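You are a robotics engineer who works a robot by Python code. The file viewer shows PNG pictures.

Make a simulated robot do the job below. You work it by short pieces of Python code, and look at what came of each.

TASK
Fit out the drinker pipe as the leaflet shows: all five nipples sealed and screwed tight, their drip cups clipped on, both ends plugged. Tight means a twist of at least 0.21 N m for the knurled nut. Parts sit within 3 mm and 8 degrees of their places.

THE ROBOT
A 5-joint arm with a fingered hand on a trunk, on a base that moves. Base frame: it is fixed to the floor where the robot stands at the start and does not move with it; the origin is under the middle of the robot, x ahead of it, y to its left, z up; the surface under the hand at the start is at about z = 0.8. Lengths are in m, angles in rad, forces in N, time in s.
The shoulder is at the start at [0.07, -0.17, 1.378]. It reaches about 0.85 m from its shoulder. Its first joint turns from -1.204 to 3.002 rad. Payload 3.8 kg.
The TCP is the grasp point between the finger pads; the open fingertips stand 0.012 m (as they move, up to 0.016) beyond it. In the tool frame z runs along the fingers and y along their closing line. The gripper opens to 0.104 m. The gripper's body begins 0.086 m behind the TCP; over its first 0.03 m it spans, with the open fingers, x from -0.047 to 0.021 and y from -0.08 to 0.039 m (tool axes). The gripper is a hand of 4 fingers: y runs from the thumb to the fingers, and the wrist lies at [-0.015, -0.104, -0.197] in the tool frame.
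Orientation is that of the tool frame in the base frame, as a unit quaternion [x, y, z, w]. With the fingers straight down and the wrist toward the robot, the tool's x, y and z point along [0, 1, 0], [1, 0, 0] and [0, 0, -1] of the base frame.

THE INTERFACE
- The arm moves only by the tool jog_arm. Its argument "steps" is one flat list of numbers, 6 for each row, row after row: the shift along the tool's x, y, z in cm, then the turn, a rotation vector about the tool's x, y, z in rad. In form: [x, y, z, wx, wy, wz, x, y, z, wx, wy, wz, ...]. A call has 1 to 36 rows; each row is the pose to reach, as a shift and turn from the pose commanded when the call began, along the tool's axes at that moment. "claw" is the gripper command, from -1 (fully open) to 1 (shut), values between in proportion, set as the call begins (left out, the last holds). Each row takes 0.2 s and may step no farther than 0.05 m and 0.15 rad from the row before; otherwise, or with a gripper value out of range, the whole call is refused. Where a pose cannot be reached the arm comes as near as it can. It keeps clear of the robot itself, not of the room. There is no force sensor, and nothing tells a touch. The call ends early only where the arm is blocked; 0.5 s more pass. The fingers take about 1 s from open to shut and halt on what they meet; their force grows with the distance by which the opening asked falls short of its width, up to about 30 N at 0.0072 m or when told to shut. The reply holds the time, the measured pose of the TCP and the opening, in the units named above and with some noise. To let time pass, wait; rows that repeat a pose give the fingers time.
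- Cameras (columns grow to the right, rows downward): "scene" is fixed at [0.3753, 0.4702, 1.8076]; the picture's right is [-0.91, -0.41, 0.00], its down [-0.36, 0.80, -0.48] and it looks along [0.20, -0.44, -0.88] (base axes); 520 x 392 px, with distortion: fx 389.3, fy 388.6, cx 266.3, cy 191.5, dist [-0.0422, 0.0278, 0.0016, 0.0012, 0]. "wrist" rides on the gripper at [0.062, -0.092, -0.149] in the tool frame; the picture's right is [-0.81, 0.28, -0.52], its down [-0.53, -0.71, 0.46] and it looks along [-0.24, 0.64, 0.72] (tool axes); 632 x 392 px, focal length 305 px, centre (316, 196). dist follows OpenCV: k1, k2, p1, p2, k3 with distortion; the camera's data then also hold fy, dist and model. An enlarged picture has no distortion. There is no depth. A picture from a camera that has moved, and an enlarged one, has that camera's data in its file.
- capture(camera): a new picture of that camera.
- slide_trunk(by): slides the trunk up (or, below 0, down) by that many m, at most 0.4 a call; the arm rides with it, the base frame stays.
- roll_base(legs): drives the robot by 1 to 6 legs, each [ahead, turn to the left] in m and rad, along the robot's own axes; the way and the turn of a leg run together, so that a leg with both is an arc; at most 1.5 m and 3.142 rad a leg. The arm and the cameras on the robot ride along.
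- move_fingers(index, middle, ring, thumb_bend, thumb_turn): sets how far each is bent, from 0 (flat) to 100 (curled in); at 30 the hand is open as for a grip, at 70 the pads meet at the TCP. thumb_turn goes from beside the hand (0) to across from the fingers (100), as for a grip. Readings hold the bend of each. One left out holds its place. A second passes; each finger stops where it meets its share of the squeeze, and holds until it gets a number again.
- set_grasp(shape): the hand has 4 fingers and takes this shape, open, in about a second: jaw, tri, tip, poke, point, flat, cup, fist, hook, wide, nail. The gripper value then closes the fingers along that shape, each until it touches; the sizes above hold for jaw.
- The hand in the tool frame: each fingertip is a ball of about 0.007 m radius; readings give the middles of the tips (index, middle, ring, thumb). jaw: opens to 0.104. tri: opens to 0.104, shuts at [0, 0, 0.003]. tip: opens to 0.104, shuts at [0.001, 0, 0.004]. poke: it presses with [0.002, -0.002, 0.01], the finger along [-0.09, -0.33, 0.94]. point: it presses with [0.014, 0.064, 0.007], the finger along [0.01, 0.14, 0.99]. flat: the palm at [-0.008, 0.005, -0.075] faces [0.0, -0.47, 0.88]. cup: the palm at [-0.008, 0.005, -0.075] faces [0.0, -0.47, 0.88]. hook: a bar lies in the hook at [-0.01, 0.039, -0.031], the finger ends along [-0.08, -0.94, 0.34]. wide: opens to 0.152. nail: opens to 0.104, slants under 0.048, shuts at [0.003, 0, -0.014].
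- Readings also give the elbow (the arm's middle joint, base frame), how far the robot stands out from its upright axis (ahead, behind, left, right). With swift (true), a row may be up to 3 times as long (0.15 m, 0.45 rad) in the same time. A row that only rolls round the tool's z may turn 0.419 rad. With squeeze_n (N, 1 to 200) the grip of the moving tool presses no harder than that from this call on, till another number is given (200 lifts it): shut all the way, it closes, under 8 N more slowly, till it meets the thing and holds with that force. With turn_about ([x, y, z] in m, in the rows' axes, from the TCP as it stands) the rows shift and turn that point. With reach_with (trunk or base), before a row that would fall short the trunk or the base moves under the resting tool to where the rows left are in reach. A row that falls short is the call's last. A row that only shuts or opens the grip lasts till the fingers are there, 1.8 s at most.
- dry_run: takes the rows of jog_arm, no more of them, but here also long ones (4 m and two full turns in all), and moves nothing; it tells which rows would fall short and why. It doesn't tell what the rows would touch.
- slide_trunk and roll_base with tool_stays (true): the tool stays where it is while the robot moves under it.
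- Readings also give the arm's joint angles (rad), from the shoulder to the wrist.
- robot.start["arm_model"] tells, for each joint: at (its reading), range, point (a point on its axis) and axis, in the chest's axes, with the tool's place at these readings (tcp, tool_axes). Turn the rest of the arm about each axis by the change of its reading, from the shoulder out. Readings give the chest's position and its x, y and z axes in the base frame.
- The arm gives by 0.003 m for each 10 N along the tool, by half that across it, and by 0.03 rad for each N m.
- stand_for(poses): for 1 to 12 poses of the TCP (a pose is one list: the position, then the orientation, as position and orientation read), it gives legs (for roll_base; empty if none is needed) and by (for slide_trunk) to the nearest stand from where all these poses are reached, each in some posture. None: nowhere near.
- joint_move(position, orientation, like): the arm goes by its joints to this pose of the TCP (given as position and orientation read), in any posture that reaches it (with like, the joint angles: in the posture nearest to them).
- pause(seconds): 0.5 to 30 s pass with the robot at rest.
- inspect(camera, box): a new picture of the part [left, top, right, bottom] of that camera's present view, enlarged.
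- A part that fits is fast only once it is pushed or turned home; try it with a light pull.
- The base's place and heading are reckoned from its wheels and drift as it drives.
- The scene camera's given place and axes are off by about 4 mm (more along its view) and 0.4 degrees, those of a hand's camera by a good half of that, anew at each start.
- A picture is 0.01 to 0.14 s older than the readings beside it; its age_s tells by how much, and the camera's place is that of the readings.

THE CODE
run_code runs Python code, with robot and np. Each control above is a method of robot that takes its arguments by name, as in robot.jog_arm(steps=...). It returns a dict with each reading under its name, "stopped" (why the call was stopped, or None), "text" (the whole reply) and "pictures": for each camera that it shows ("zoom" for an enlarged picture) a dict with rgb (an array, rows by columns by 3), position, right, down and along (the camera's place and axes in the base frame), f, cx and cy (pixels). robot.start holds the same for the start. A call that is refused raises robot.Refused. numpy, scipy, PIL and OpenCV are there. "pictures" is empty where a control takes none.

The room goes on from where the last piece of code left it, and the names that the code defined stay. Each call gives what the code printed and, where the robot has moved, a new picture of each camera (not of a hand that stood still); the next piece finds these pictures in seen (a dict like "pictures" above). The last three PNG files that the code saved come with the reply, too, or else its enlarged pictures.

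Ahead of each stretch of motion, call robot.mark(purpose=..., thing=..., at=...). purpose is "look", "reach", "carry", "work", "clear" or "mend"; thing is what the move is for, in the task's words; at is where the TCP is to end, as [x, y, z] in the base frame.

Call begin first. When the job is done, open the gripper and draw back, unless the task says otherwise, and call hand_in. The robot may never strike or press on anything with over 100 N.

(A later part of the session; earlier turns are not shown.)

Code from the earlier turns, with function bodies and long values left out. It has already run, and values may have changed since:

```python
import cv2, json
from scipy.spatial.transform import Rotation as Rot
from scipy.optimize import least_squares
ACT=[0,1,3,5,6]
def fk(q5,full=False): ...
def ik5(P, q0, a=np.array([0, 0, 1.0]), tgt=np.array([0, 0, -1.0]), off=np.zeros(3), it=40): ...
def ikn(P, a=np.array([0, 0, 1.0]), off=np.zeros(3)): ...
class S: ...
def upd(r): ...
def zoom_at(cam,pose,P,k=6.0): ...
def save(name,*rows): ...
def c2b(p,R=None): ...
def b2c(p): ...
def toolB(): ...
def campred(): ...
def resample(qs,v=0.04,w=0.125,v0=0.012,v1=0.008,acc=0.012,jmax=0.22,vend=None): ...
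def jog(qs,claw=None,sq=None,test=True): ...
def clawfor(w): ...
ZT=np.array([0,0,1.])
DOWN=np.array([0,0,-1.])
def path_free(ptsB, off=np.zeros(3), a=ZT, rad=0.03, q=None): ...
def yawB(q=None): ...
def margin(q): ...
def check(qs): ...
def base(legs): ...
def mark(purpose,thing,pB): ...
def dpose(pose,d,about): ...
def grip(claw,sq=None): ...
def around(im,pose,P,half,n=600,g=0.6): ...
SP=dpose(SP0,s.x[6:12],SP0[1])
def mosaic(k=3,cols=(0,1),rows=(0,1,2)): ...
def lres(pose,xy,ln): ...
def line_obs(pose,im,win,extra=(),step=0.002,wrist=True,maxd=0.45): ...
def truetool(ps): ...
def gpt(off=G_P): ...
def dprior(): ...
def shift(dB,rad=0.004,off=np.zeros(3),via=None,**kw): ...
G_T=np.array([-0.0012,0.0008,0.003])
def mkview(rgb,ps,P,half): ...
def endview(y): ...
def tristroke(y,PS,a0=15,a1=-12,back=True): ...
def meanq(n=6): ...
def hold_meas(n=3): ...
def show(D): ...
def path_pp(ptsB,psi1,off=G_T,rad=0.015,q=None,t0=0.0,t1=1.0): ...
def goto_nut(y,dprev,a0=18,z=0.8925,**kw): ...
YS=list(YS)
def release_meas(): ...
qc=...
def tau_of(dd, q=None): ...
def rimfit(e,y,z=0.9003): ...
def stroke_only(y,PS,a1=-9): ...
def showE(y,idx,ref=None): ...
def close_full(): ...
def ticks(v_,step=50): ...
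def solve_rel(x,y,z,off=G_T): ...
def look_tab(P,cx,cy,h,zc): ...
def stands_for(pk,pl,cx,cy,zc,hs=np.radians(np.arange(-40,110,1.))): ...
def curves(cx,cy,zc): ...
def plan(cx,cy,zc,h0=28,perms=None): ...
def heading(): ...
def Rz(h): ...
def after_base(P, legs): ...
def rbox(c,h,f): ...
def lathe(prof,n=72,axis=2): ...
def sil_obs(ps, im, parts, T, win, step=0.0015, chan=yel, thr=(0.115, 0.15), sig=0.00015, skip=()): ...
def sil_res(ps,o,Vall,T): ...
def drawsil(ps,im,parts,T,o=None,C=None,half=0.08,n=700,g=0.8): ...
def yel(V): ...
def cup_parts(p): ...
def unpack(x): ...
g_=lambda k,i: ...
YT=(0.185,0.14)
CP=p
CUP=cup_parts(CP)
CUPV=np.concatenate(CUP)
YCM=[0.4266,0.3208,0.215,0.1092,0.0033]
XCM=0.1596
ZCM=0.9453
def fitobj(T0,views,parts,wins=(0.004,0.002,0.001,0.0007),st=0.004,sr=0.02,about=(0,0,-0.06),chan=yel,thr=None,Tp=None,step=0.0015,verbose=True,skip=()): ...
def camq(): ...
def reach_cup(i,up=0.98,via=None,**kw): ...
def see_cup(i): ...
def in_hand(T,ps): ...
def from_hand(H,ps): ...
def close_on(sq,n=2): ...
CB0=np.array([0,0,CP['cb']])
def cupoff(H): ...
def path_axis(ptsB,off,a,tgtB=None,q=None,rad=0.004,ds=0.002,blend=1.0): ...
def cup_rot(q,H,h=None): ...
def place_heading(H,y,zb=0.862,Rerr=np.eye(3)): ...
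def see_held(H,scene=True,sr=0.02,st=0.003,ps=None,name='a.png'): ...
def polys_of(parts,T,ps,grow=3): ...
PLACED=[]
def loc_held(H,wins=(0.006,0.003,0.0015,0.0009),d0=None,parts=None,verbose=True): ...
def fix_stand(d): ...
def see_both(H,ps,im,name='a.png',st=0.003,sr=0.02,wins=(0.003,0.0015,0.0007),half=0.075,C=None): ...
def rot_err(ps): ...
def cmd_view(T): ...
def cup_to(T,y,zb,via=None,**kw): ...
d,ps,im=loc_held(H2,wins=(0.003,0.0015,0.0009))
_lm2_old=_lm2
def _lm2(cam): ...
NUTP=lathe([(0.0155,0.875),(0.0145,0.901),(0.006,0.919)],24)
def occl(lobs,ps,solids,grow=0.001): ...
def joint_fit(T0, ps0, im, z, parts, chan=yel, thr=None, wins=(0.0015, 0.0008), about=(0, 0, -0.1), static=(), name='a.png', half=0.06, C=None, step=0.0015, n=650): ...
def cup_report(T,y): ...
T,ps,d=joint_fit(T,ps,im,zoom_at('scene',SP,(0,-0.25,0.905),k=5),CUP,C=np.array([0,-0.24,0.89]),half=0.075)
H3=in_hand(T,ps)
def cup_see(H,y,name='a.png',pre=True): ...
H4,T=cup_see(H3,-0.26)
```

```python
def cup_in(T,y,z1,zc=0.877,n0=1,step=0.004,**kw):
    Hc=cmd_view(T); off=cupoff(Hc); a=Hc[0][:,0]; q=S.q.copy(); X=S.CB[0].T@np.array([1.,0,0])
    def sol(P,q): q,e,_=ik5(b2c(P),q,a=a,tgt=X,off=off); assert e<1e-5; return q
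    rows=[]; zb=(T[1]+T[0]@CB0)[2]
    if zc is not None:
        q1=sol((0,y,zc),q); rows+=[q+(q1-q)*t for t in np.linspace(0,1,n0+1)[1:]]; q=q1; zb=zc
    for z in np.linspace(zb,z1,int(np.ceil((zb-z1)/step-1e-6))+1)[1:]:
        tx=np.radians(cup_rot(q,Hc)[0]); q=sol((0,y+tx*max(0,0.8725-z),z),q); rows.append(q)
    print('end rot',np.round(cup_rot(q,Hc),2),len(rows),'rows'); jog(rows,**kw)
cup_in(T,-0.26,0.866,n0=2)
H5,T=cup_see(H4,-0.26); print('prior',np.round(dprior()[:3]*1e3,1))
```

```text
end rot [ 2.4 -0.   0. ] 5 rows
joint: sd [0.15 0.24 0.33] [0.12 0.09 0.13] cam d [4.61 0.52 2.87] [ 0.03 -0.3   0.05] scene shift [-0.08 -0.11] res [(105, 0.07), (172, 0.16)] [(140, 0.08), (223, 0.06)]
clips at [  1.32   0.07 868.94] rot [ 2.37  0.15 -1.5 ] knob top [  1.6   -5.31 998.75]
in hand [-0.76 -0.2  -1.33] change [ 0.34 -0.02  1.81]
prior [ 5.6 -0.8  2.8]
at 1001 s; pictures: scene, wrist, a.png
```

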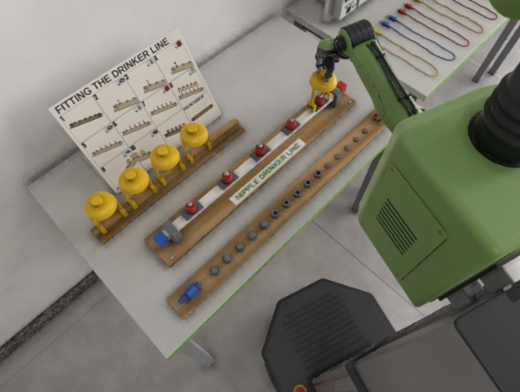

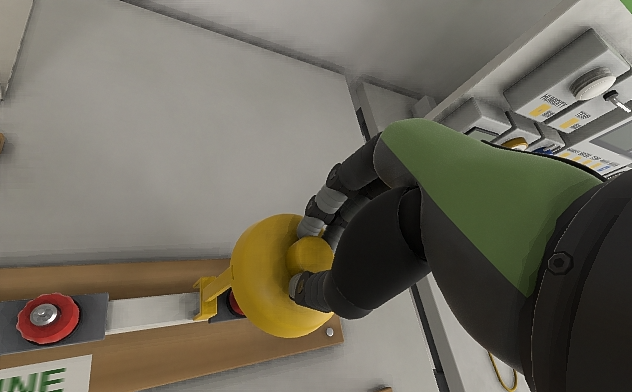

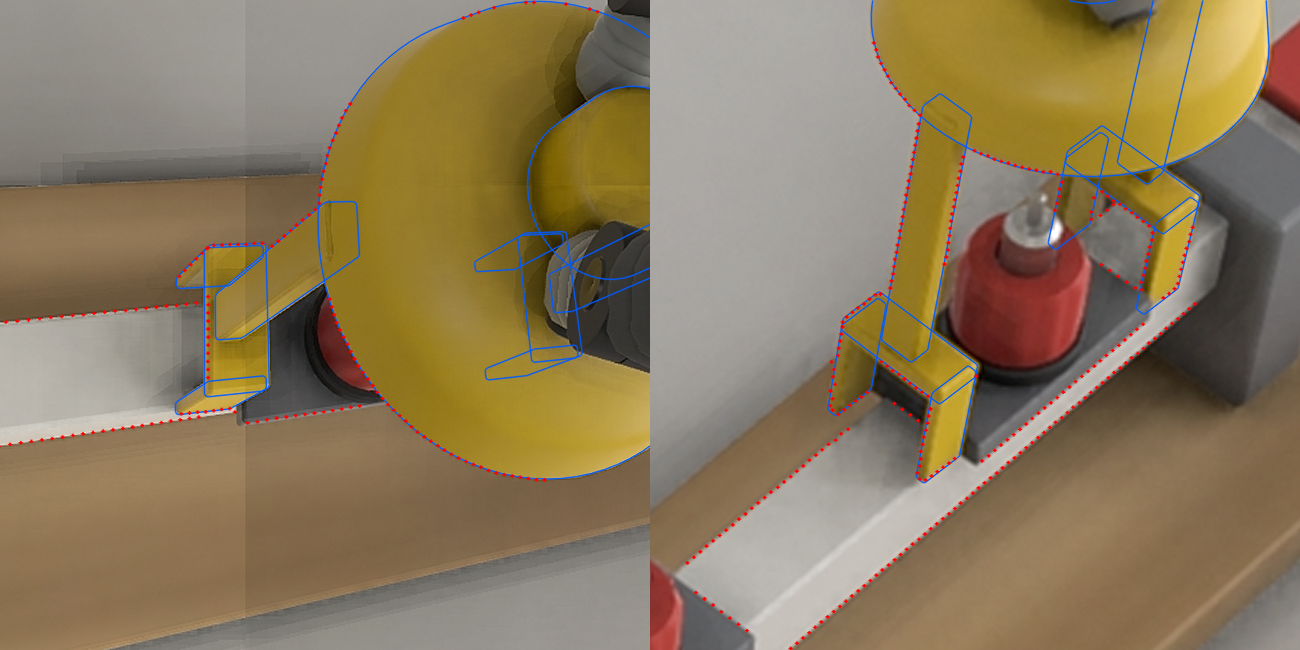

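```python
mark('mend','drip cup',(0,-0.26,0.9735))
Tu=(T[0],T[1]-np.array([0.0006,0,0.0028]))
Hc=cmd_view(Tu); off=cupoff(Hc); q,e_,_=ik5(b2c((0,-0.26,0.8705)),S.q,a=Hc[0][:,0],tgt=S.CB[0].T@np.array([1.,0,0]),off=off); print(np.round(cup_rot(q,Hc),2))
qa,_,_=ik5(b2c(gpt(off)+[0,0,0.0032]),S.q,a=Hc[0][:,0],tgt=fk(S.q)[1]@Hc[0][:,0],off=off)
jog([qa,(qa+q)/2,q])
H6,T=cup_see(H5,-0.26); print('prior',np.round(dprior()[:3]*1e3,1))
def walls(T,y):
    for s,nm in ((1,'left'),(-1,'right')):
        b=T[1]+T[0]@np.array([0,s*0.036,CP['cb']]); print('  ',nm,'clip x %.2f  y off %.2f  z %.2f'%(b[0]*1e3,(b[1]-y-s*0.036)*1e3,b[2]*1e3))
walls(T,-0.26)
```

```text
[ 1.43  0.   -0.  ]
joint: sd [0.17 0.25 0.36] [0.12 0.1  0.13] cam d [ 3.77  1.57 -0.24] [ 0.31 -0.08 -0.07] scene shift [-0.1 -0.1] res [(92, 0.05), (170, 0.15)] [(143, 0.1), (224, 0.06)]
clips at [ -0.42   0.03 870.14] rot [ 0.91  0.12 -0.46] knob top [  -0.16   -2.05 1000.04]
in hand [-0.5  -0.28 -1.3 ] change [-0.48 -0.63  0.35]
prior [ 4.5  1.2 -0.2]
   left clip x -0.13  y off 0.02  z 870.71
   right clip x -0.71  y off 0.03  z 869.56
at 1002 s; pictures: scene, wrist, a.png
```

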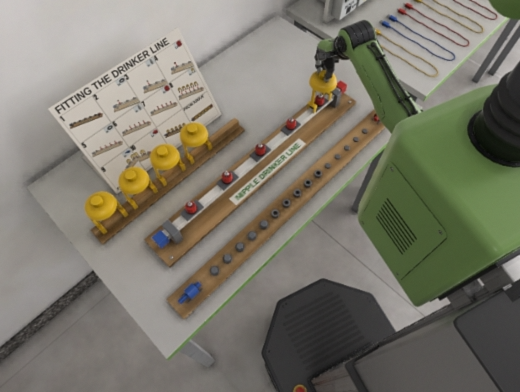

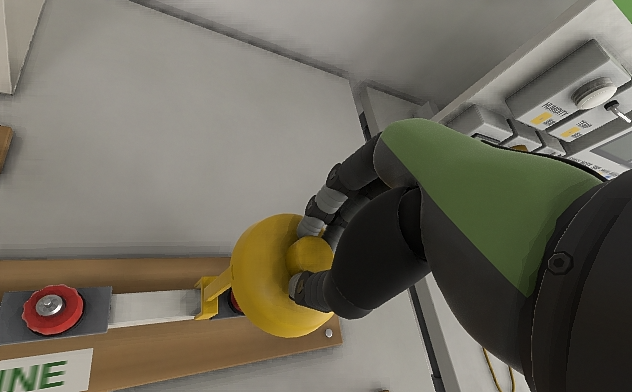

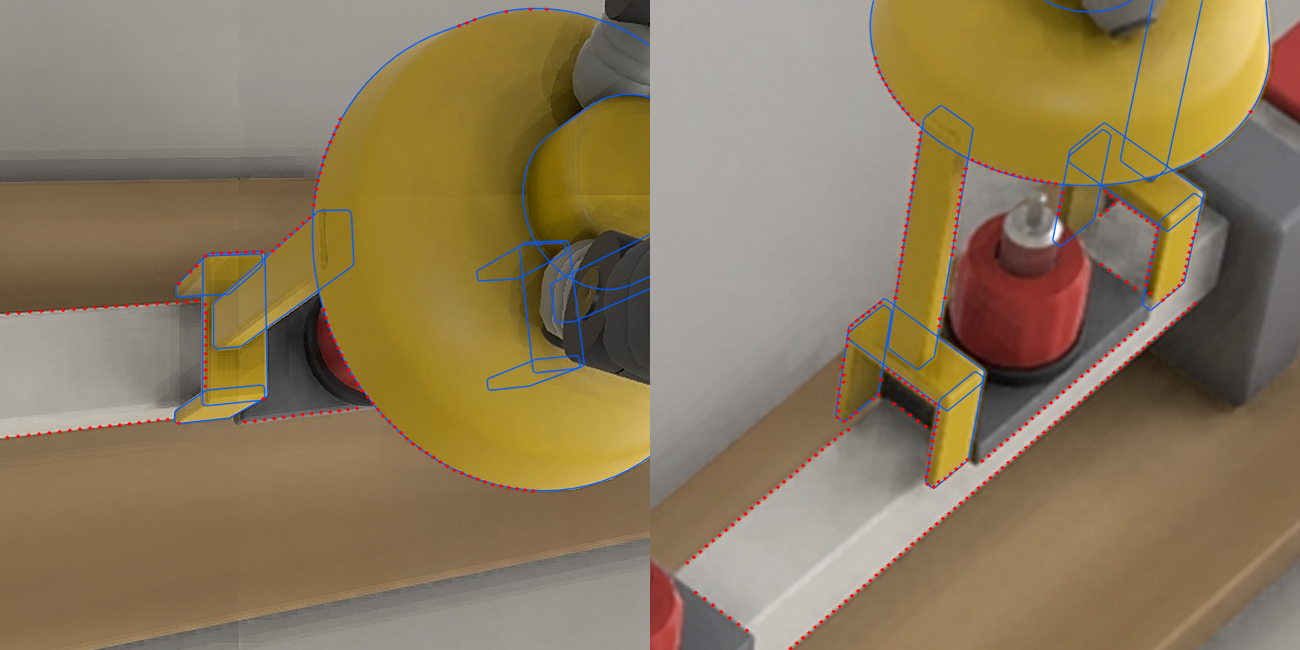

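```python
mark('carry','drip cup',(0,-0.26,0.9735))
def cup_down(T,dz,dx=0.0,step=0.004,dyk=1.0):
    Hc=cmd_view(T); off=cupoff(Hc); a=Hc[0][:,0]; X=fk(S.q)[1]@a; p0=gpt(off); q=S.q.copy(); rows=[]; tx=np.radians(cup_rot(q,Hc)[0]); n=int(np.ceil(dz/step-1e-6))
    for t in np.linspace(0,1,n+1)[1:]:
        q,e_,_=ik5(b2c(p0+[dx*min(1,t*n),tx*dz*t*dyk,-dz*t]),q,a=a,tgt=X,off=off); assert e_<1e-5; rows.append(q)
    jog(rows)
cup_down(T,0.005,dx=0.0002,step=0.0025)
H7,T=cup_see(H6,-0.26); walls(T,-0.26)
```

```text
joint: sd [0.18 0.27 0.36] [0.12 0.11 0.14] cam d [ 3.94  1.2  -0.17] [ 0.23 -0.09  0.02] scene shift [-0.07 -0.12] res [(90, 0.05), (168, 0.16)] [(132, 0.08), (218, 0.06)]
clips at [  0.02  -0.13 865.12] rot [ 1.06  0.09 -0.37] knob top [  0.22  -2.54 995.02]
in hand [-0.57 -0.23 -1.22] change [ 0.07  0.16 -0.01]
   left clip x 0.25  y off -0.14  z 865.79
   right clip x -0.21  y off -0.12  z 864.46
at 1003 s; pictures: scene, wrist, a.png
```

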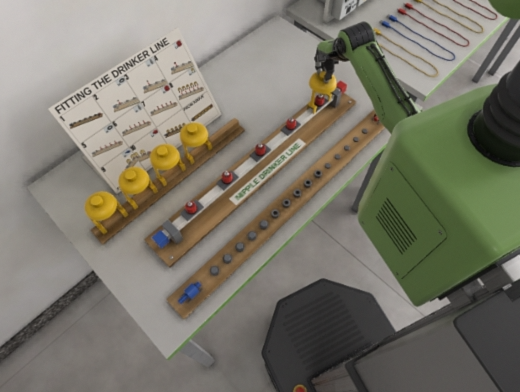

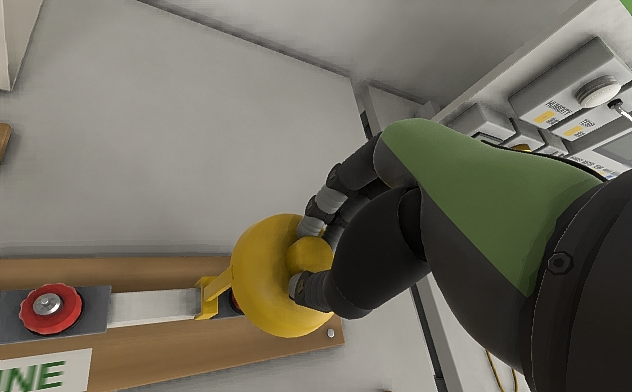

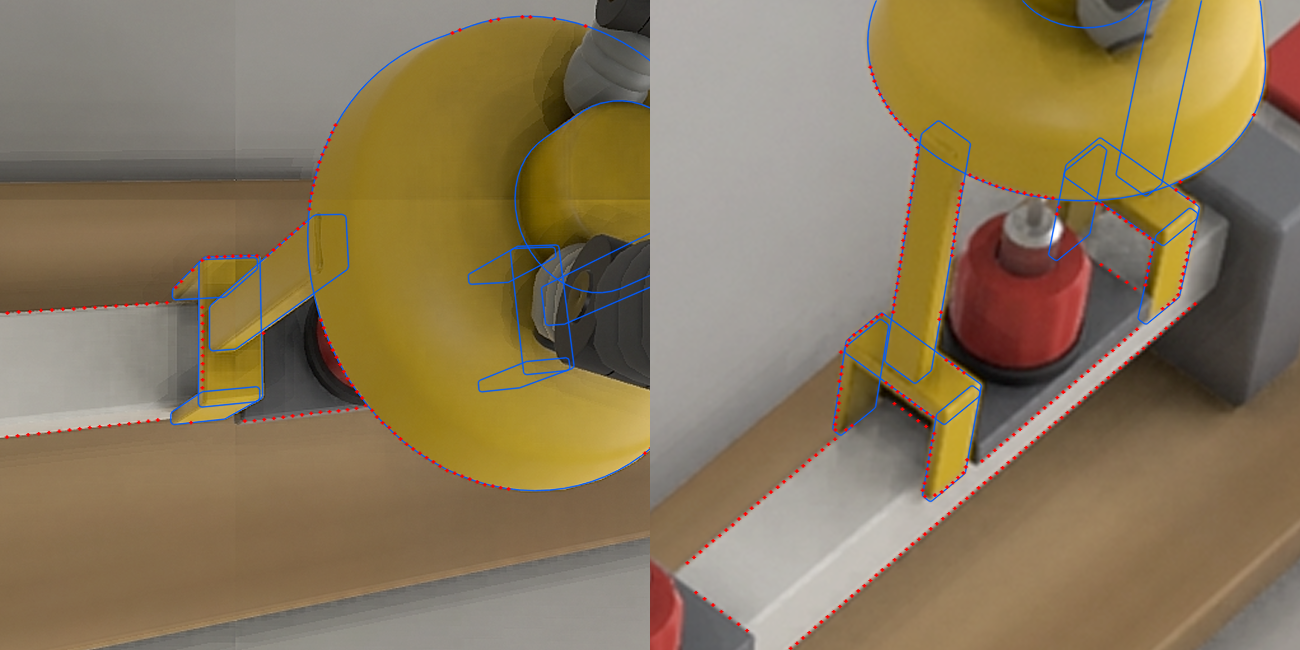

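```python
mark('work','drip cup',(0,-0.26,0.9735))
cup_down(T,0.020,step=0.004)
H8,T=cup_see(H7,-0.26); walls(T,-0.26); print('prior',np.round(dprior()[:3]*1e3,1))
```

```text
joint: sd [0.16 0.22 0.35] [0.12 0.1  0.15] cam d [3.73 2.22 0.86] [ 0.27 -0.18  0.01] scene shift [-0.05 -0.14] res [(93, 0.06), (131, 0.16)] [(127, 0.09), (185, 0.05)]
clips at [ -0.29  -0.46 846.09] rot [ 0.45  0.15 -0.02] knob top [  0.04  -1.48 976.01]
in hand [-0.46 -0.25 -1.18] change [-0.3  -0.81 -0.34]
   left clip x -0.28  y off -0.46  z 846.38
   right clip x -0.30  y off -0.46  z 845.81
prior [3.7 1.6 0.9]
at 1004 s; pictures: scene, wrist, a.png
```

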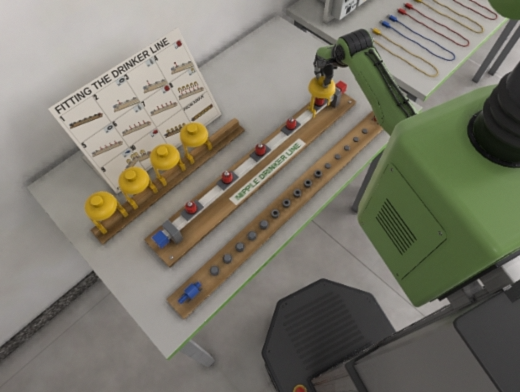

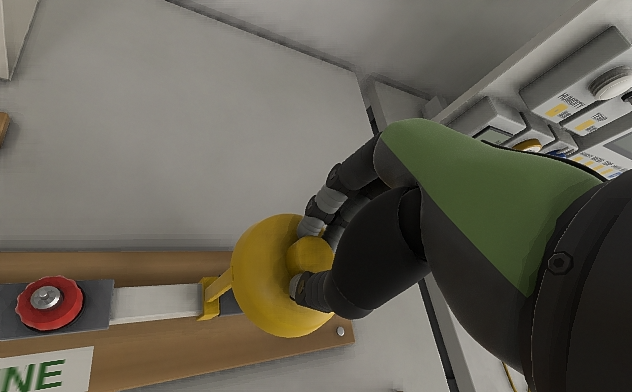

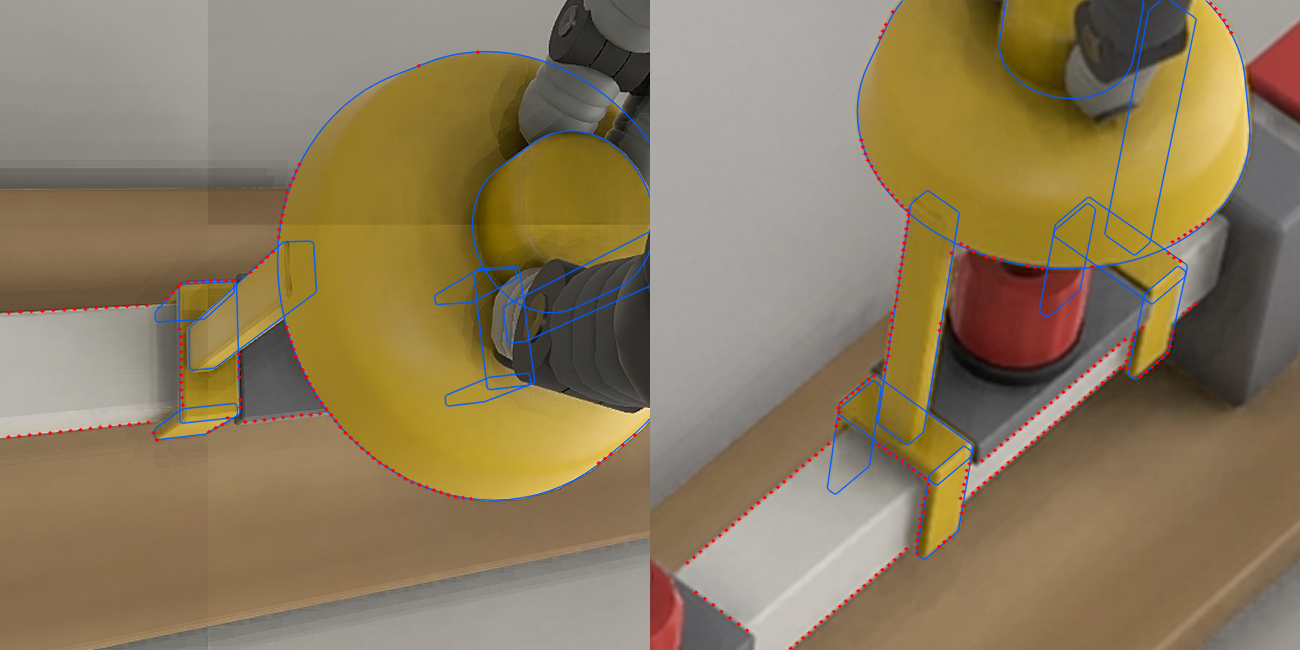

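```python
cup_down(T,0.006,step=0.002,dyk=0)
H9,T=cup_see(H8,-0.26); walls(T,-0.26); print('prior',np.round(dprior()[:3]*1e3,1),S.r['fingertips'])
```

```text
joint: sd [0.16 0.22 0.38] [0.12 0.1  0.14] cam d [3.85 3.5  6.84] [ 0.05 -0.43  0.08] scene shift [-0.07 -0.14] res [(96, 0.07), (132, 0.16)] [(130, 0.09), (185, 0.05)]
clips at [  0.09  -0.12 846.78] rot [-0.14 -0.13  0.58] knob top [ -0.2    0.19 976.7 ]
in hand [-0.2  -0.84 -1.88] change [-0.23 -0.36 -0.52]
   left clip x -0.27  y off -0.12  z 846.69
   right clip x 0.45  y off -0.12  z 846.86
prior [5.7 0.8 6.5] [[0.0094, 0.0154, 0.0033], [-0.0087, 0.0148, 0.0032], [-0.0253, -0.0037, -0.0652], [-0.0006, -0.0199, 0.0026]]
at 1005 s; pictures: scene, wrist, a.png
```

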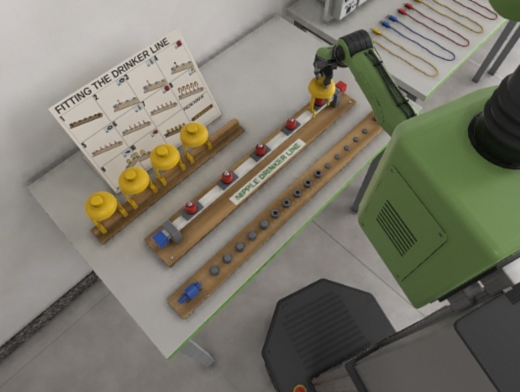

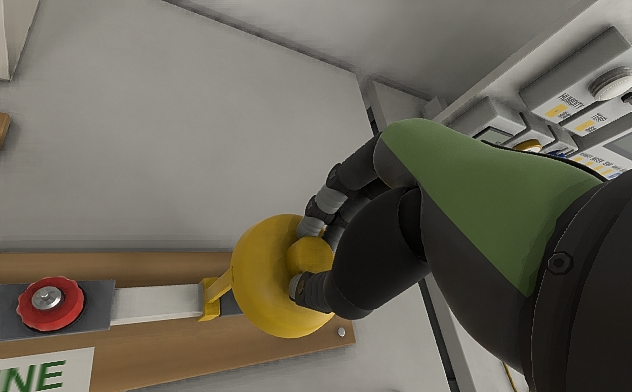

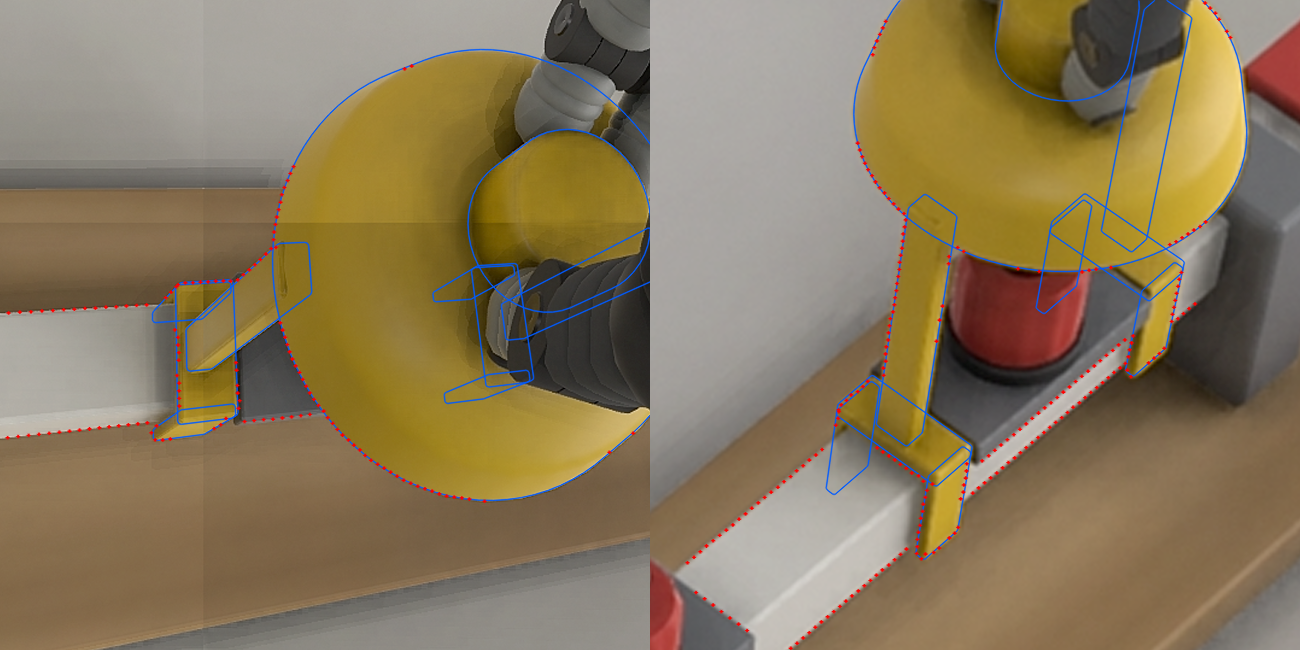

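```python
za=zoom_at('wrist',S.ps,(0,-0.222,0.868),k=6); zb=zoom_at('scene',SP,(0,-0.222,0.868),k=6); ps9=S.ps
b0=[around(za,ps9,(0,-0.222,0.868),0.025,500,0.7)['rgb'],around(zb,SP,(0,-0.222,0.868),0.025,500,0.7)['rgb']]
jog(shift((0,0,0.0088),off=G_T,v=0.004,v0=0.004,v1=0.002)) if False else None
def cup_up(T,dz,step=0.003):
    Hc=cmd_view(T); a=Hc[0][:,0]; X=fk(S.q)[1]@a; p0=gpt(G_T); q=S.q.copy(); rows=[]; n=int(np.ceil(dz/step-1e-6))
    for t in np.linspace(0,1,n+1)[1:]:
        q,e_,_=ik5(b2c(p0+[0,0,dz*t]),q,a=a,tgt=X,off=G_T); assert e_<1e-5; rows.append(q)
    jog(rows)
cup_up(T,0.0088)
H10,T=cup_see(H9,-0.26); walls(T,-0.26); print('prior',np.round(dprior()[:3]*1e3,1),S.r['fingertips'])
za=zoom_at('wrist',S.ps,(0,-0.222,0.868),k=6); zb=zoom_at('scene',SP,(0,-0.222,0.868),k=6)
save('b.png',b0,[around(za,S.ps,(0,-0.222,0.868),0.025,500,0.7)['rgb'],around(zb,SP,(0,-0.222,0.868),0.025,500,0.7)['rgb']])
```

```text
joint: sd [0.16 0.2  0.35] [0.12 0.11 0.17] cam d [ 3.67  3.13 -1.48] [ 0.3  -0.05  0.01] scene shift [-0.06 -0.14] res [(101, 0.06), (128, 0.14)] [(127, 0.08), (186, 0.05)]
clips at [ -0.32  -0.49 846.39] rot [-0.16  0.13  0.05] knob top [ -0.02  -0.13 976.31]
in hand [ 0.01 -0.53 -1.02] change [-0.2  -0.08  0.46]
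   left clip x -0.36  y off -0.49  z 846.29
   right clip x -0.29  y off -0.49  z 846.49
prior [ 3.6  1.8 -0.7] [[0.0094, 0.0154, 0.0033], [-0.0089, 0.0162, 0.0031], [-0.0253, -0.0037, -0.0652], [-0.0005, -0.0198, 0.0035]]
at 1006 s; pictures: scene, wrist, a.png, b.png
```

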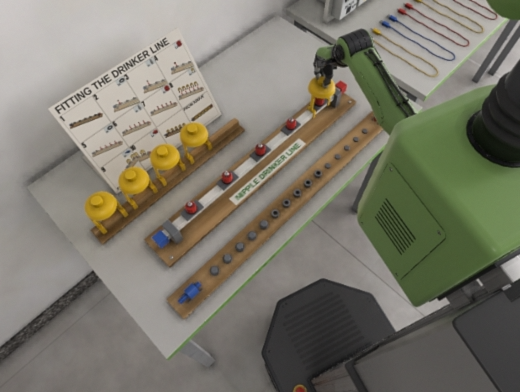

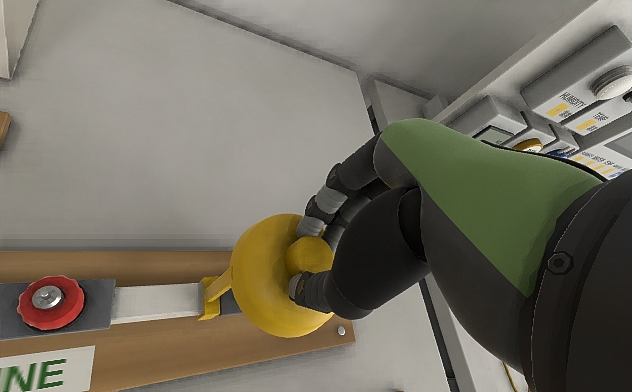

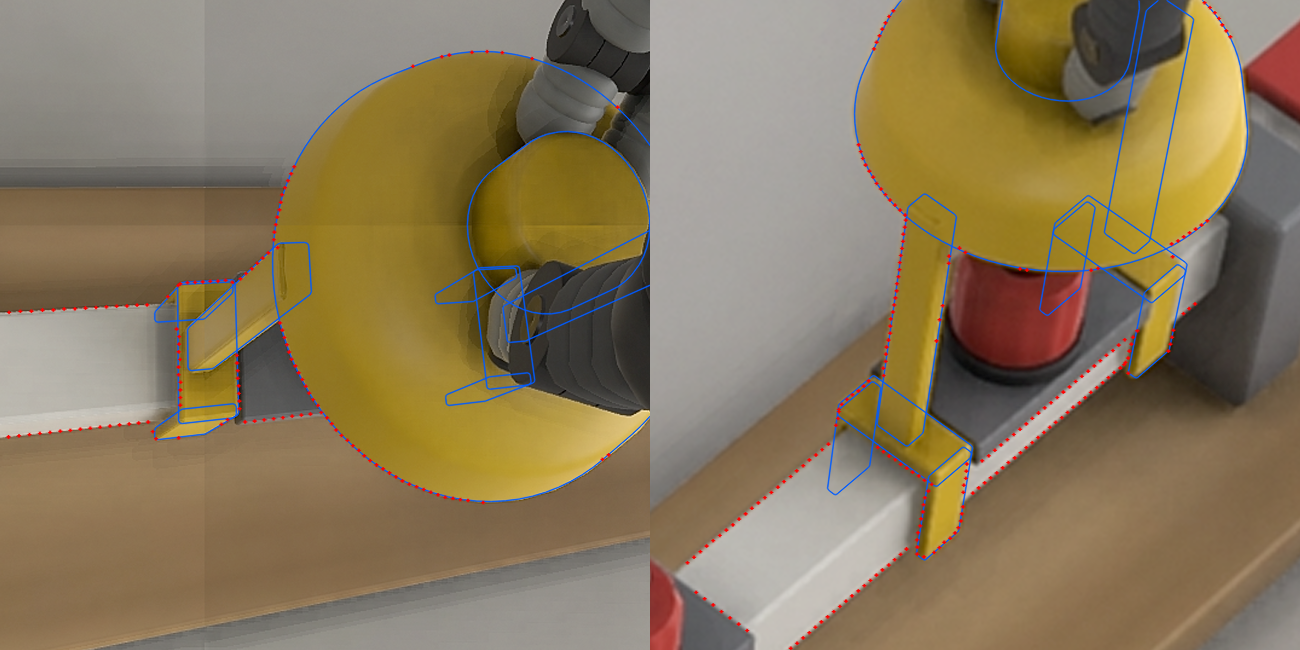

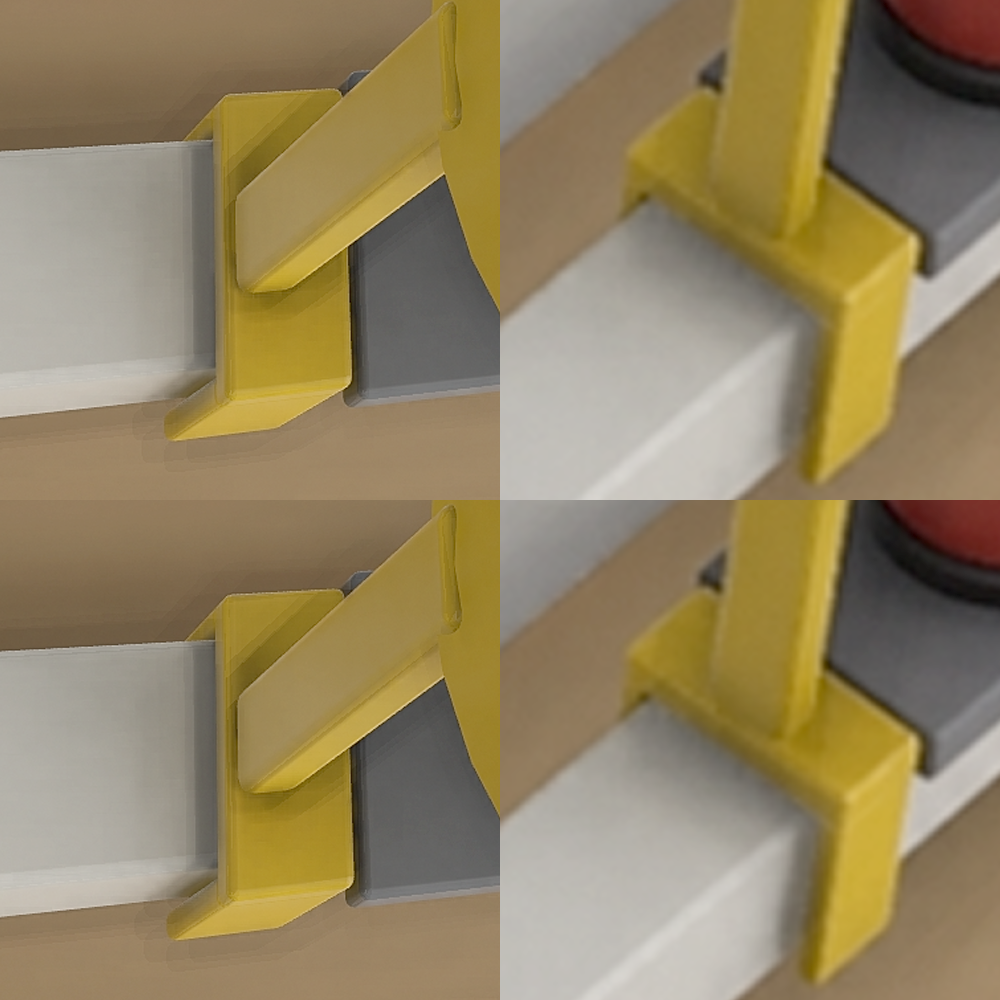

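```python
PLACED.append((np.eye(3),np.array([0,-0.26,0.9763])))
def let_go(up=1.012):
    p0=gpt(G_T); mark('clear','drip cup',np.r_[p0[:2],up]); grip(clawfor(0.044),200); S.a=ZT
    jog(resample(path_free([np.r_[p0[:2],up]],off=G_T)))
def reach_cup(i,up=0.98,above=0.016,**kw):
    G=np.array([XCM,YCM[i],ZCM-0.006]); p0=gpt(G_T); S.a=ZT
    qs=path_free([np.r_[G[:2],up],G+[0,0,above]],off=G_T,rad=0.03); print('margin',round(check(qs),2),'yaw',round(yawB(qs[-1]),1),'elbow',round(qs[:,2].min(),2))
    jog(resample(qs,vend=(0.005,0.008)),**kw)
def see_cup(i,wins=(0.007,0.004,0.002,0.0007)):
    ps=camq(); im=mosaic(); T=fitobj((np.eye(3),np.array([XCM,YCM[i],ZCM])),[(ps,im)],CUP,wins=wins,sr=0.005)
    pT,RT=truetool(ps); e=T[1]+[0,0,-0.0065]-(pT+RT@G_T); print('to go',np.round(e*1e3,1)); S.im=im; S.ps=ps
    save('a.png',[drawsil(ps,im,CUP,T,S.ob[0],half=0.075,n=650)]); return T,e
for hh in (40,42,44):
    q,e_,yw=ikn(Rz(-np.radians(hh))@(np.array([XCM,YCM[3],0.9393])-S.CB[1]),off=G_T); R=Rz(np.radians(hh))@fk(q)[1]
    Hn=(R.T,np.array([0,0,-0.002])); print(hh,np.round(q,2),round(hh+np.degrees(yw),1),np.degrees(place_heading(Hn,-0.13)[0]))
let_go()
mark('reach','drip cup',(XCM,YCM[3],0.9393)); base([(0,np.radians(43)-heading())]); print(gpt(G_T))
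reach_cup(3); T,e=see_cup(3)
```

```text
40 [ 0.15  0.54  1.44 -1.22  1.  ] -16.4 -7.372510260632499
42 [ 0.12  0.57  1.44 -1.26  1.1 ] -20.1 -2.67156966249955
44 [ 0.1   0.6   1.44 -1.31  1.21] -24.6 2.483236388231743
width 0.0441 bend [53.0, 53.0, 95.0, 53.0, 100.0] tips [[0.0092, 0.0294, 0.0042], [-0.0085, 0.0282, 0.0043], [-0.0246, -0.0074, -0.0558], [-0.0004, -0.0297, 0.0032]]
stand [-0.5135  0.1419  1.4399] heading 0.7581622366248143
[0.0839 0.4046 1.012 ]
margin 0.3 yaw -26.1 elbow 1.48
fit at [160.8 109.  946.1] rot [-0.06  0.06  0.05] sd [0.1  0.11 0.34] [0.1  0.13 0.21] [(117, 0.06)]
to go [ -1.2  -3.2 -16.4]
at 1014 s; pictures: scene, wrist, a.png
```

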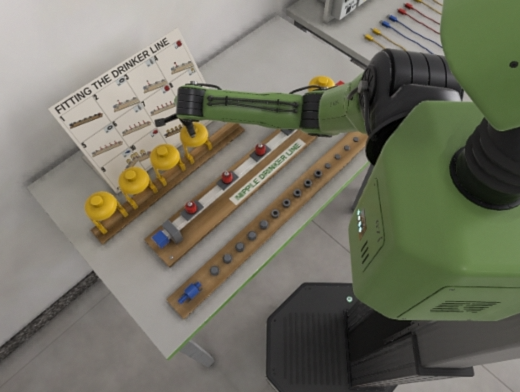

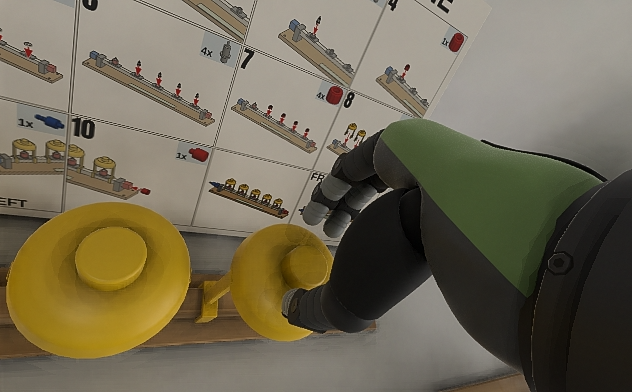

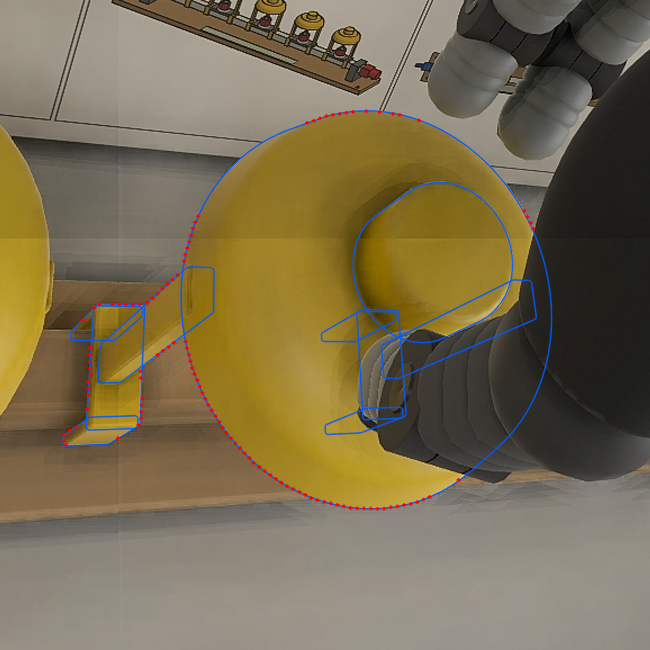

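```python
def take_cup(i,e,w=0.020):
    jog(shift(e,via=[(e[0],e[1],e[2]*0.45)],rad=0.003,off=G_T,v=0.008,v0=0.005,v1=0.003))
    r=upd(robot.jog_arm(steps=[0,0,0,0,0,0]*2,claw=float(clawfor(w)),squeeze_n=200)); print('shut',r['grip_width'],r['bend'],r['fingertips'])
    T,e=see_cup(i,wins=(0.004,0.002,0.0007)); H=in_hand(T,S.ps); print('in hand',np.round(H[1]*1e3,1)); return T,H
T,H0=take_cup(3,e)
def plan_carry(H,y,zc=0.967):
    off=cupoff(H); h,qp,sl=place_heading(H,y); print('heading',round(np.degrees(h),2),'q',np.round(qp,2),'margin',round(margin(qp),2))
    p0=gpt(off); q1=path_axis([p0+[0,0,0.032]],off,H[0][:,0]); print('lean at rail top',np.round(cup_rot(q1[-1],H),2))
    Pc,_,_=after_base((0,y,zc),[(0,h-heading())]); print('carry to',np.round(Pc,3))
    q2=path_axis([np.r_[p0[:2],zc],Pc],off,-H[0][:,2],DOWN,q=q1[-1],rad=0.03,ds=0.004,blend=0.3); print(round(check(q2),2),round(min(q2[:,2]),2))
    return resample(np.r_[q1,q2[1:]],v0=0.005,acc=0.004)
rows=plan_carry(H0,-0.13); print(len(rows))
```

```text
shut 0.035 [58.0, 58.0, 96.0, 57.0, 100.0] [[0.008, 0.0232, 0.0032], [-0.0081, 0.0233, 0.0034], [-0.0252, -0.0073, -0.0579], [-0.0005, -0.0218, 0.0018]]
fit at [163.4 108.3 944.7] rot [-0.    0.57 -0.01] sd [0.14 0.14 0.51] [0.1  0.13 0.23] [(106, 0.06)]
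to go [ 3.9 -0.8 -1. ]
in hand [-0.3  4.7 -2.5]
heading 1.96 q [ 0.07  0.3   1.85 -1.34  0.52] margin 0.46
lean at rail top [-1.97  0.44 -0.09]
carry to [0.051 0.278 0.967]
0.08 1.53
20
at 1016 s; pictures: scene, wrist, a.png
```

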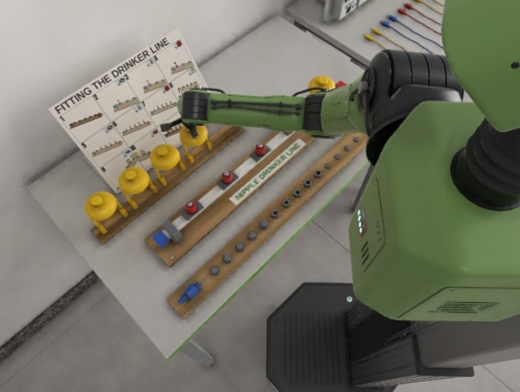

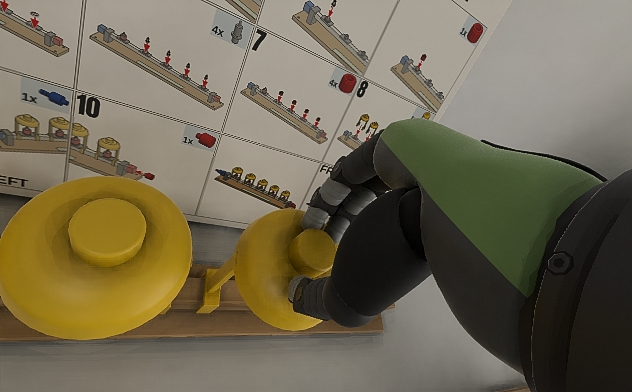

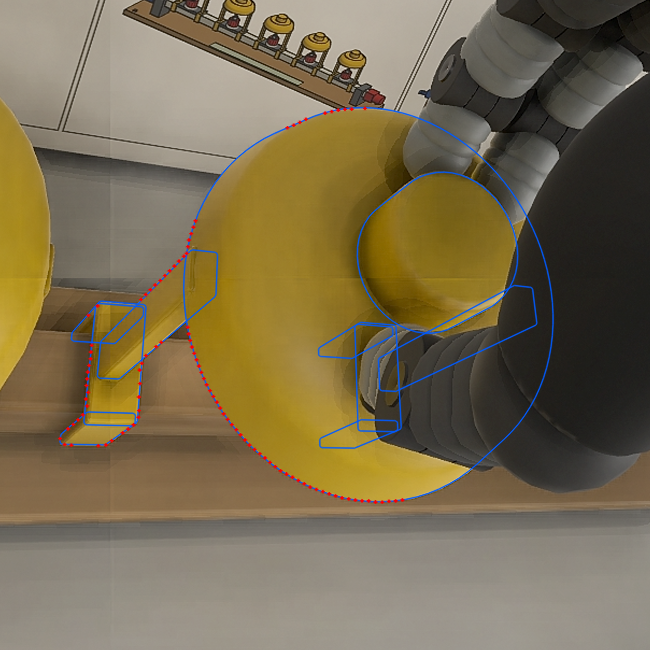

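```python
for l in S.log[-4:]:
    if 'qcmd' in l: qc=l['qcmd']
    q=np.array(l['joint angles'])[ACT]; print(l['time'],np.round(q-qc,3),np.round((c2b(fk(q)[0])-c2b(fk(qc)[0]))*1e3,1),l['grip_width'],l['bend'],l['position'],l['chest position'])
print(np.round(dprior()[:3]*1e3,1),gpt(G_T))
z=zoom_at('scene',SP,(XCM,YCM[3],0.9)); Ts_=fitobj((np.eye(3),np.array([XCM,YCM[3],ZCM])),[(SP,z)],CUP,wins=(0.003,0.001,0.0007),st=0.001,sr=0.01)
za=zoom_at('wrist',S.ps,(XCM,YCM[3],0.935),k=5)
save('a.png',[around(za,S.ps,(XCM,YCM[3],0.935),0.04,600,0.6)['rgb'],around(z,SP,(XCM,YCM[3],0.935),0.05,600,0.6)['rgb']])
```

```text
1011.2 [ 0.194 -0.001  0.294 -0.498 -0.188] [ 37.5  39.7 160.2] 0.0441 [53.0, 53.0, 95.0, 53.0, 100.0] [0.8731, 0.2424, 1.0152] [0.2201, 0.1997, 1.4384]
1014.1 [ 0.014 -0.004 -0.01  -0.004 -0.008] [2.4 2.9 1.5] 0.0441 [53.0, 53.0, 95.0, 53.0, 100.0] [0.8427, -0.0593, 0.9582] [0.2201, 0.1998, 1.4384]
1015.2 [ 0.009 -0.003 -0.004 -0.002 -0.007] [1.5 2.9 1.4] 0.0446 [53.0, 53.0, 95.0, 53.0, 100.0] [0.8387, -0.0636, 0.9434] [0.2187, 0.2015, 1.4389]
1016.1 [ 0.01  -0.004 -0.005 -0.004 -0.008] [1.1 3.  1. ] 0.035 [58.0, 58.0, 96.0, 57.0, 100.0] [0.8392, -0.0629, 0.9427] [0.2185, 0.2016, 1.4388]
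[1.1 3.  0.3] [0.1584 0.106  0.9389]
fit at [161.7 109.  945.9] rot [-0.27  0.72 -0.39] sd [0.43 0.23 0.67] [0.09 0.11 0.2 ] [(139, 0.09)]
at 1016 s; pictures: a.png
```

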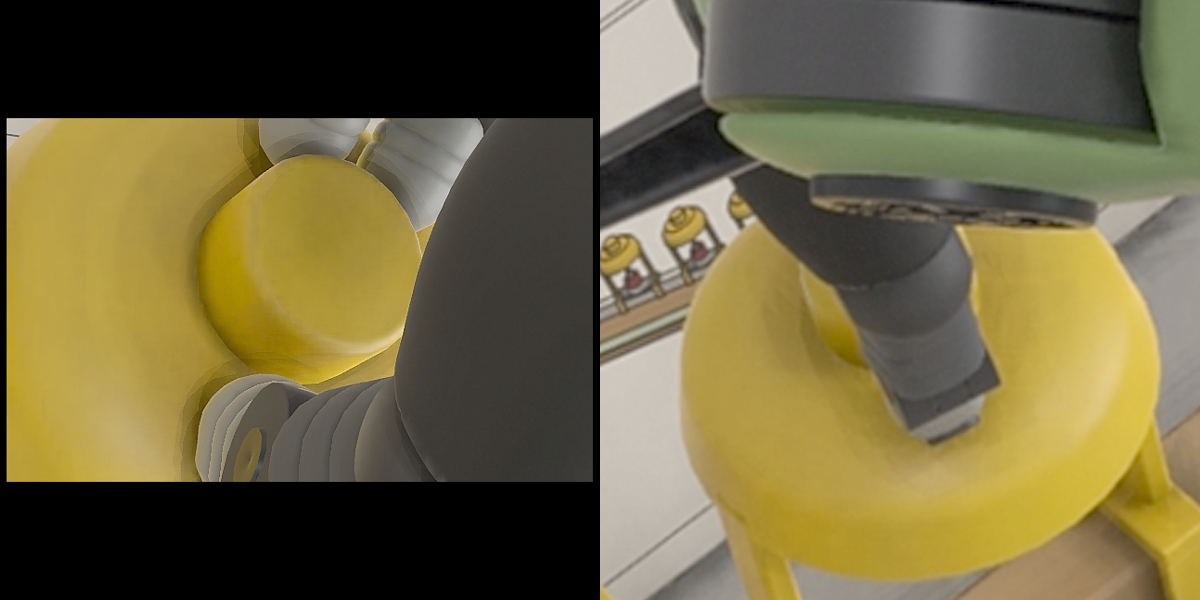

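```python
qs=shift((0.0015,-0.0004,0.0016),off=G_T,v=0.001,v0=0.001,v1=0.001); qs=np.r_[qs,qs[-1:],qs[-1:]]
r=jog(qs,claw=clawfor(0.020),sq=200); print('shut',r['grip_width'],r['bend'],r['fingertips'])
T,e=see_cup(3,wins=(0.004,0.002,0.0007)); H0=in_hand(T,S.ps); print('in hand',np.round(H0[1]*1e3,1))
```

```text
shut 0.035 [58.0, 58.0, 97.0, 57.0, 100.0] [[0.008, 0.0232, 0.0032], [-0.0081, 0.0233, 0.0034], [-0.0252, -0.0073, -0.0579], [0.0004, -0.0206, 0.0024]]
fit at [165.  107.6 945.1] rot [0.02 0.5  0.19] sd [0.16 0.15 0.54] [0.12 0.14 0.23] [(96, 0.1)]
to go [ 3.7 -0.9 -1.7]
in hand [-0.5  4.5 -1.8]
at 1017 s; pictures: scene, wrist, a.png
```

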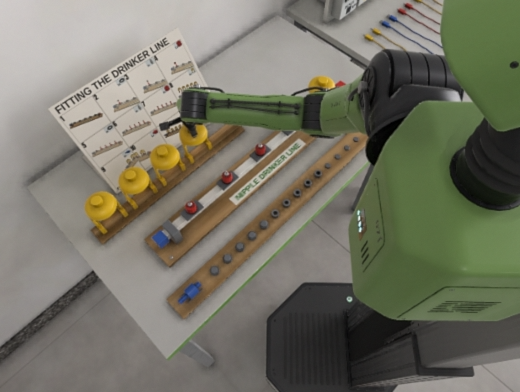

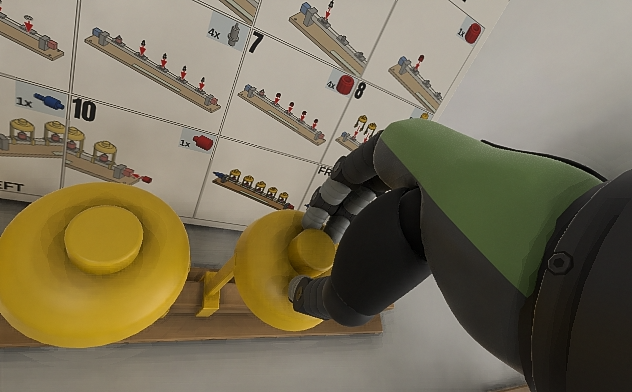

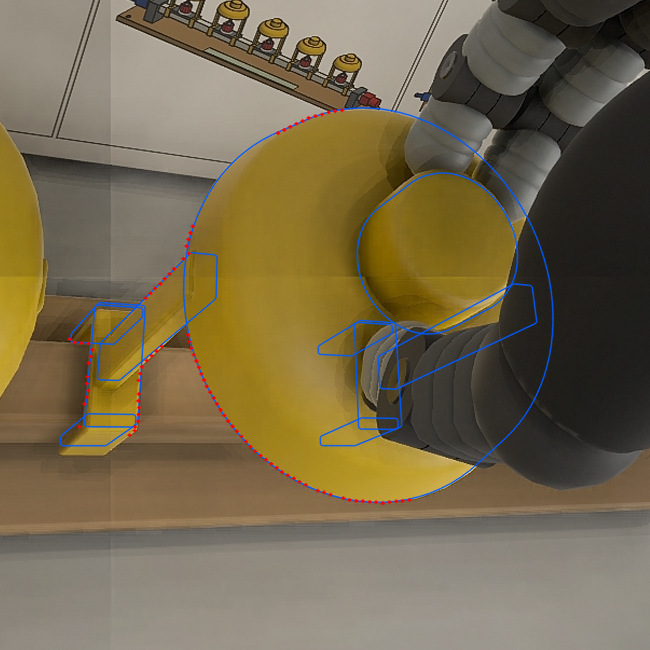

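```python
mark('mend','drip cup',(XCM,YCM[3],0.941))
grip(clawfor(0.044),200)
T,e=see_cup(3,wins=(0.004,0.002,0.0007)); print('in hand',np.round(in_hand(T,S.ps)[1]*1e3,1))
```

```text
width 0.0425 bend [53.0, 53.0, 95.0, 54.0, 100.0] tips [[0.0093, 0.0292, 0.0039], [-0.0095, 0.0292, 0.0041], [-0.0254, -0.0068, -0.0551], [-0.0001, -0.03, 0.0028]]
fit at [162.6 107.6 942.9] rot [-0.09 -0.02 -0.01] sd [0.4  0.27 0.65] [0.2  0.25 0.26] [(42, 0.12)]
to go [ 1.5 -1.2 -4.2]
in hand [-1.6  2.6  0.6]
at 1019 s; pictures: scene, wrist, a.png
```

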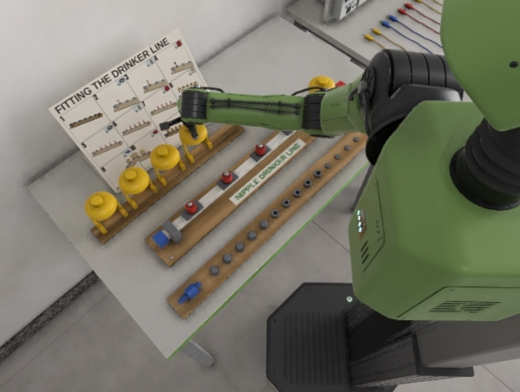

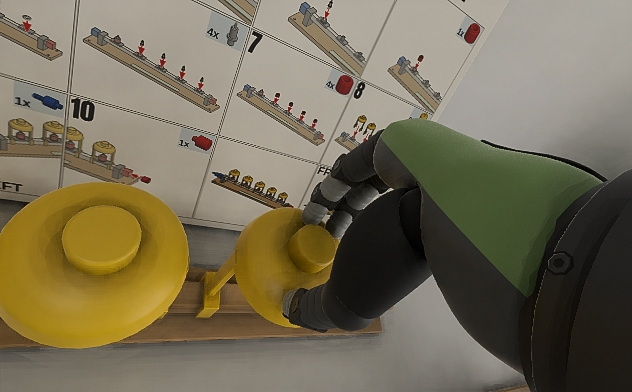

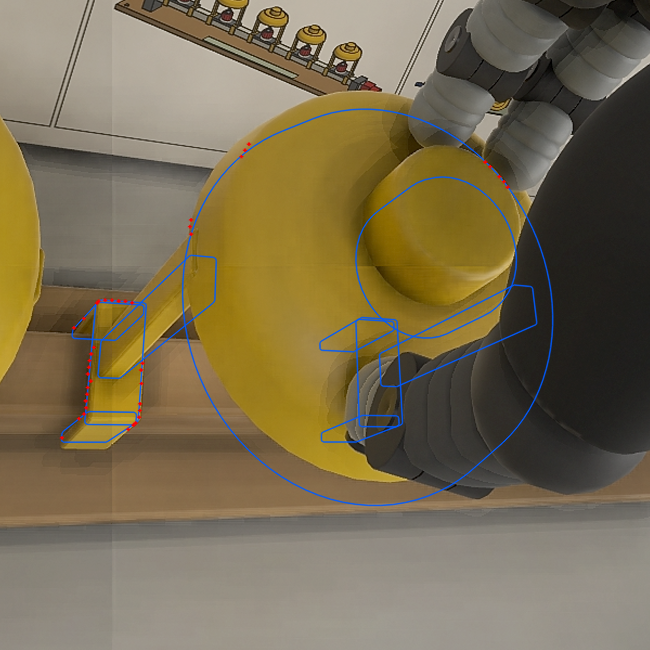

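```python
ps,im=S.ps,S.im
R0=Rot.from_rotvec([0,np.radians(3),0]).as_matrix(); T0=(R0,np.array([0.161,0.108,0.8405])+R0@np.array([0,0,0.105]))
T=fitobj(T0,[(ps,im)],CUP,wins=(0.004,0.003,0.0015,0.0007),sr=0.03); print('in hand',np.round(in_hand(T,ps)[1]*1e3,1)); a=drawsil(ps,im,CUP,T,S.ob[0],half=0.075,n=600)
z=zoom_at('scene',SP,(XCM,YCM[3],0.89)); Ts_=fitobj(T,[(SP,z)],CUP,wins=(0.003,0.001,0.0007),st=0.002,sr=0.02)
za=zoom_at('wrist',S.ps,(XCM+0.01,YCM[3],0.935),k=4)
save('a.png',[a,drawsil(SP,z,CUP,Ts_,S.ob[0],half=0.08,n=600)],[around(za,S.ps,(XCM+0.005,YCM[3],0.935),0.045,600,0.6)['rgb'],around(z,SP,(XCM,YCM[3],0.935),0.05,600,0.6)['rgb']])
print(np.round((Ts_[1]+Ts_[0]@CB0)*1e3,1))
```

```text
fit at [168.4 108.  945.6] rot [ 0.1   3.8  -0.67] sd [0.19 0.15 0.53] [0.12 0.17 0.39] [(108, 0.05)]
in hand [ 1.1  7.8 -2.1]
fit at [167.8 107.4 945.8] rot [-0.17  3.84 -0.74] sd [0.57 0.31 0.89] [0.08 0.08 0.15] [(161, 0.08)]
[159.1 107.  816.1]
at 1019 s; pictures: a.png
```

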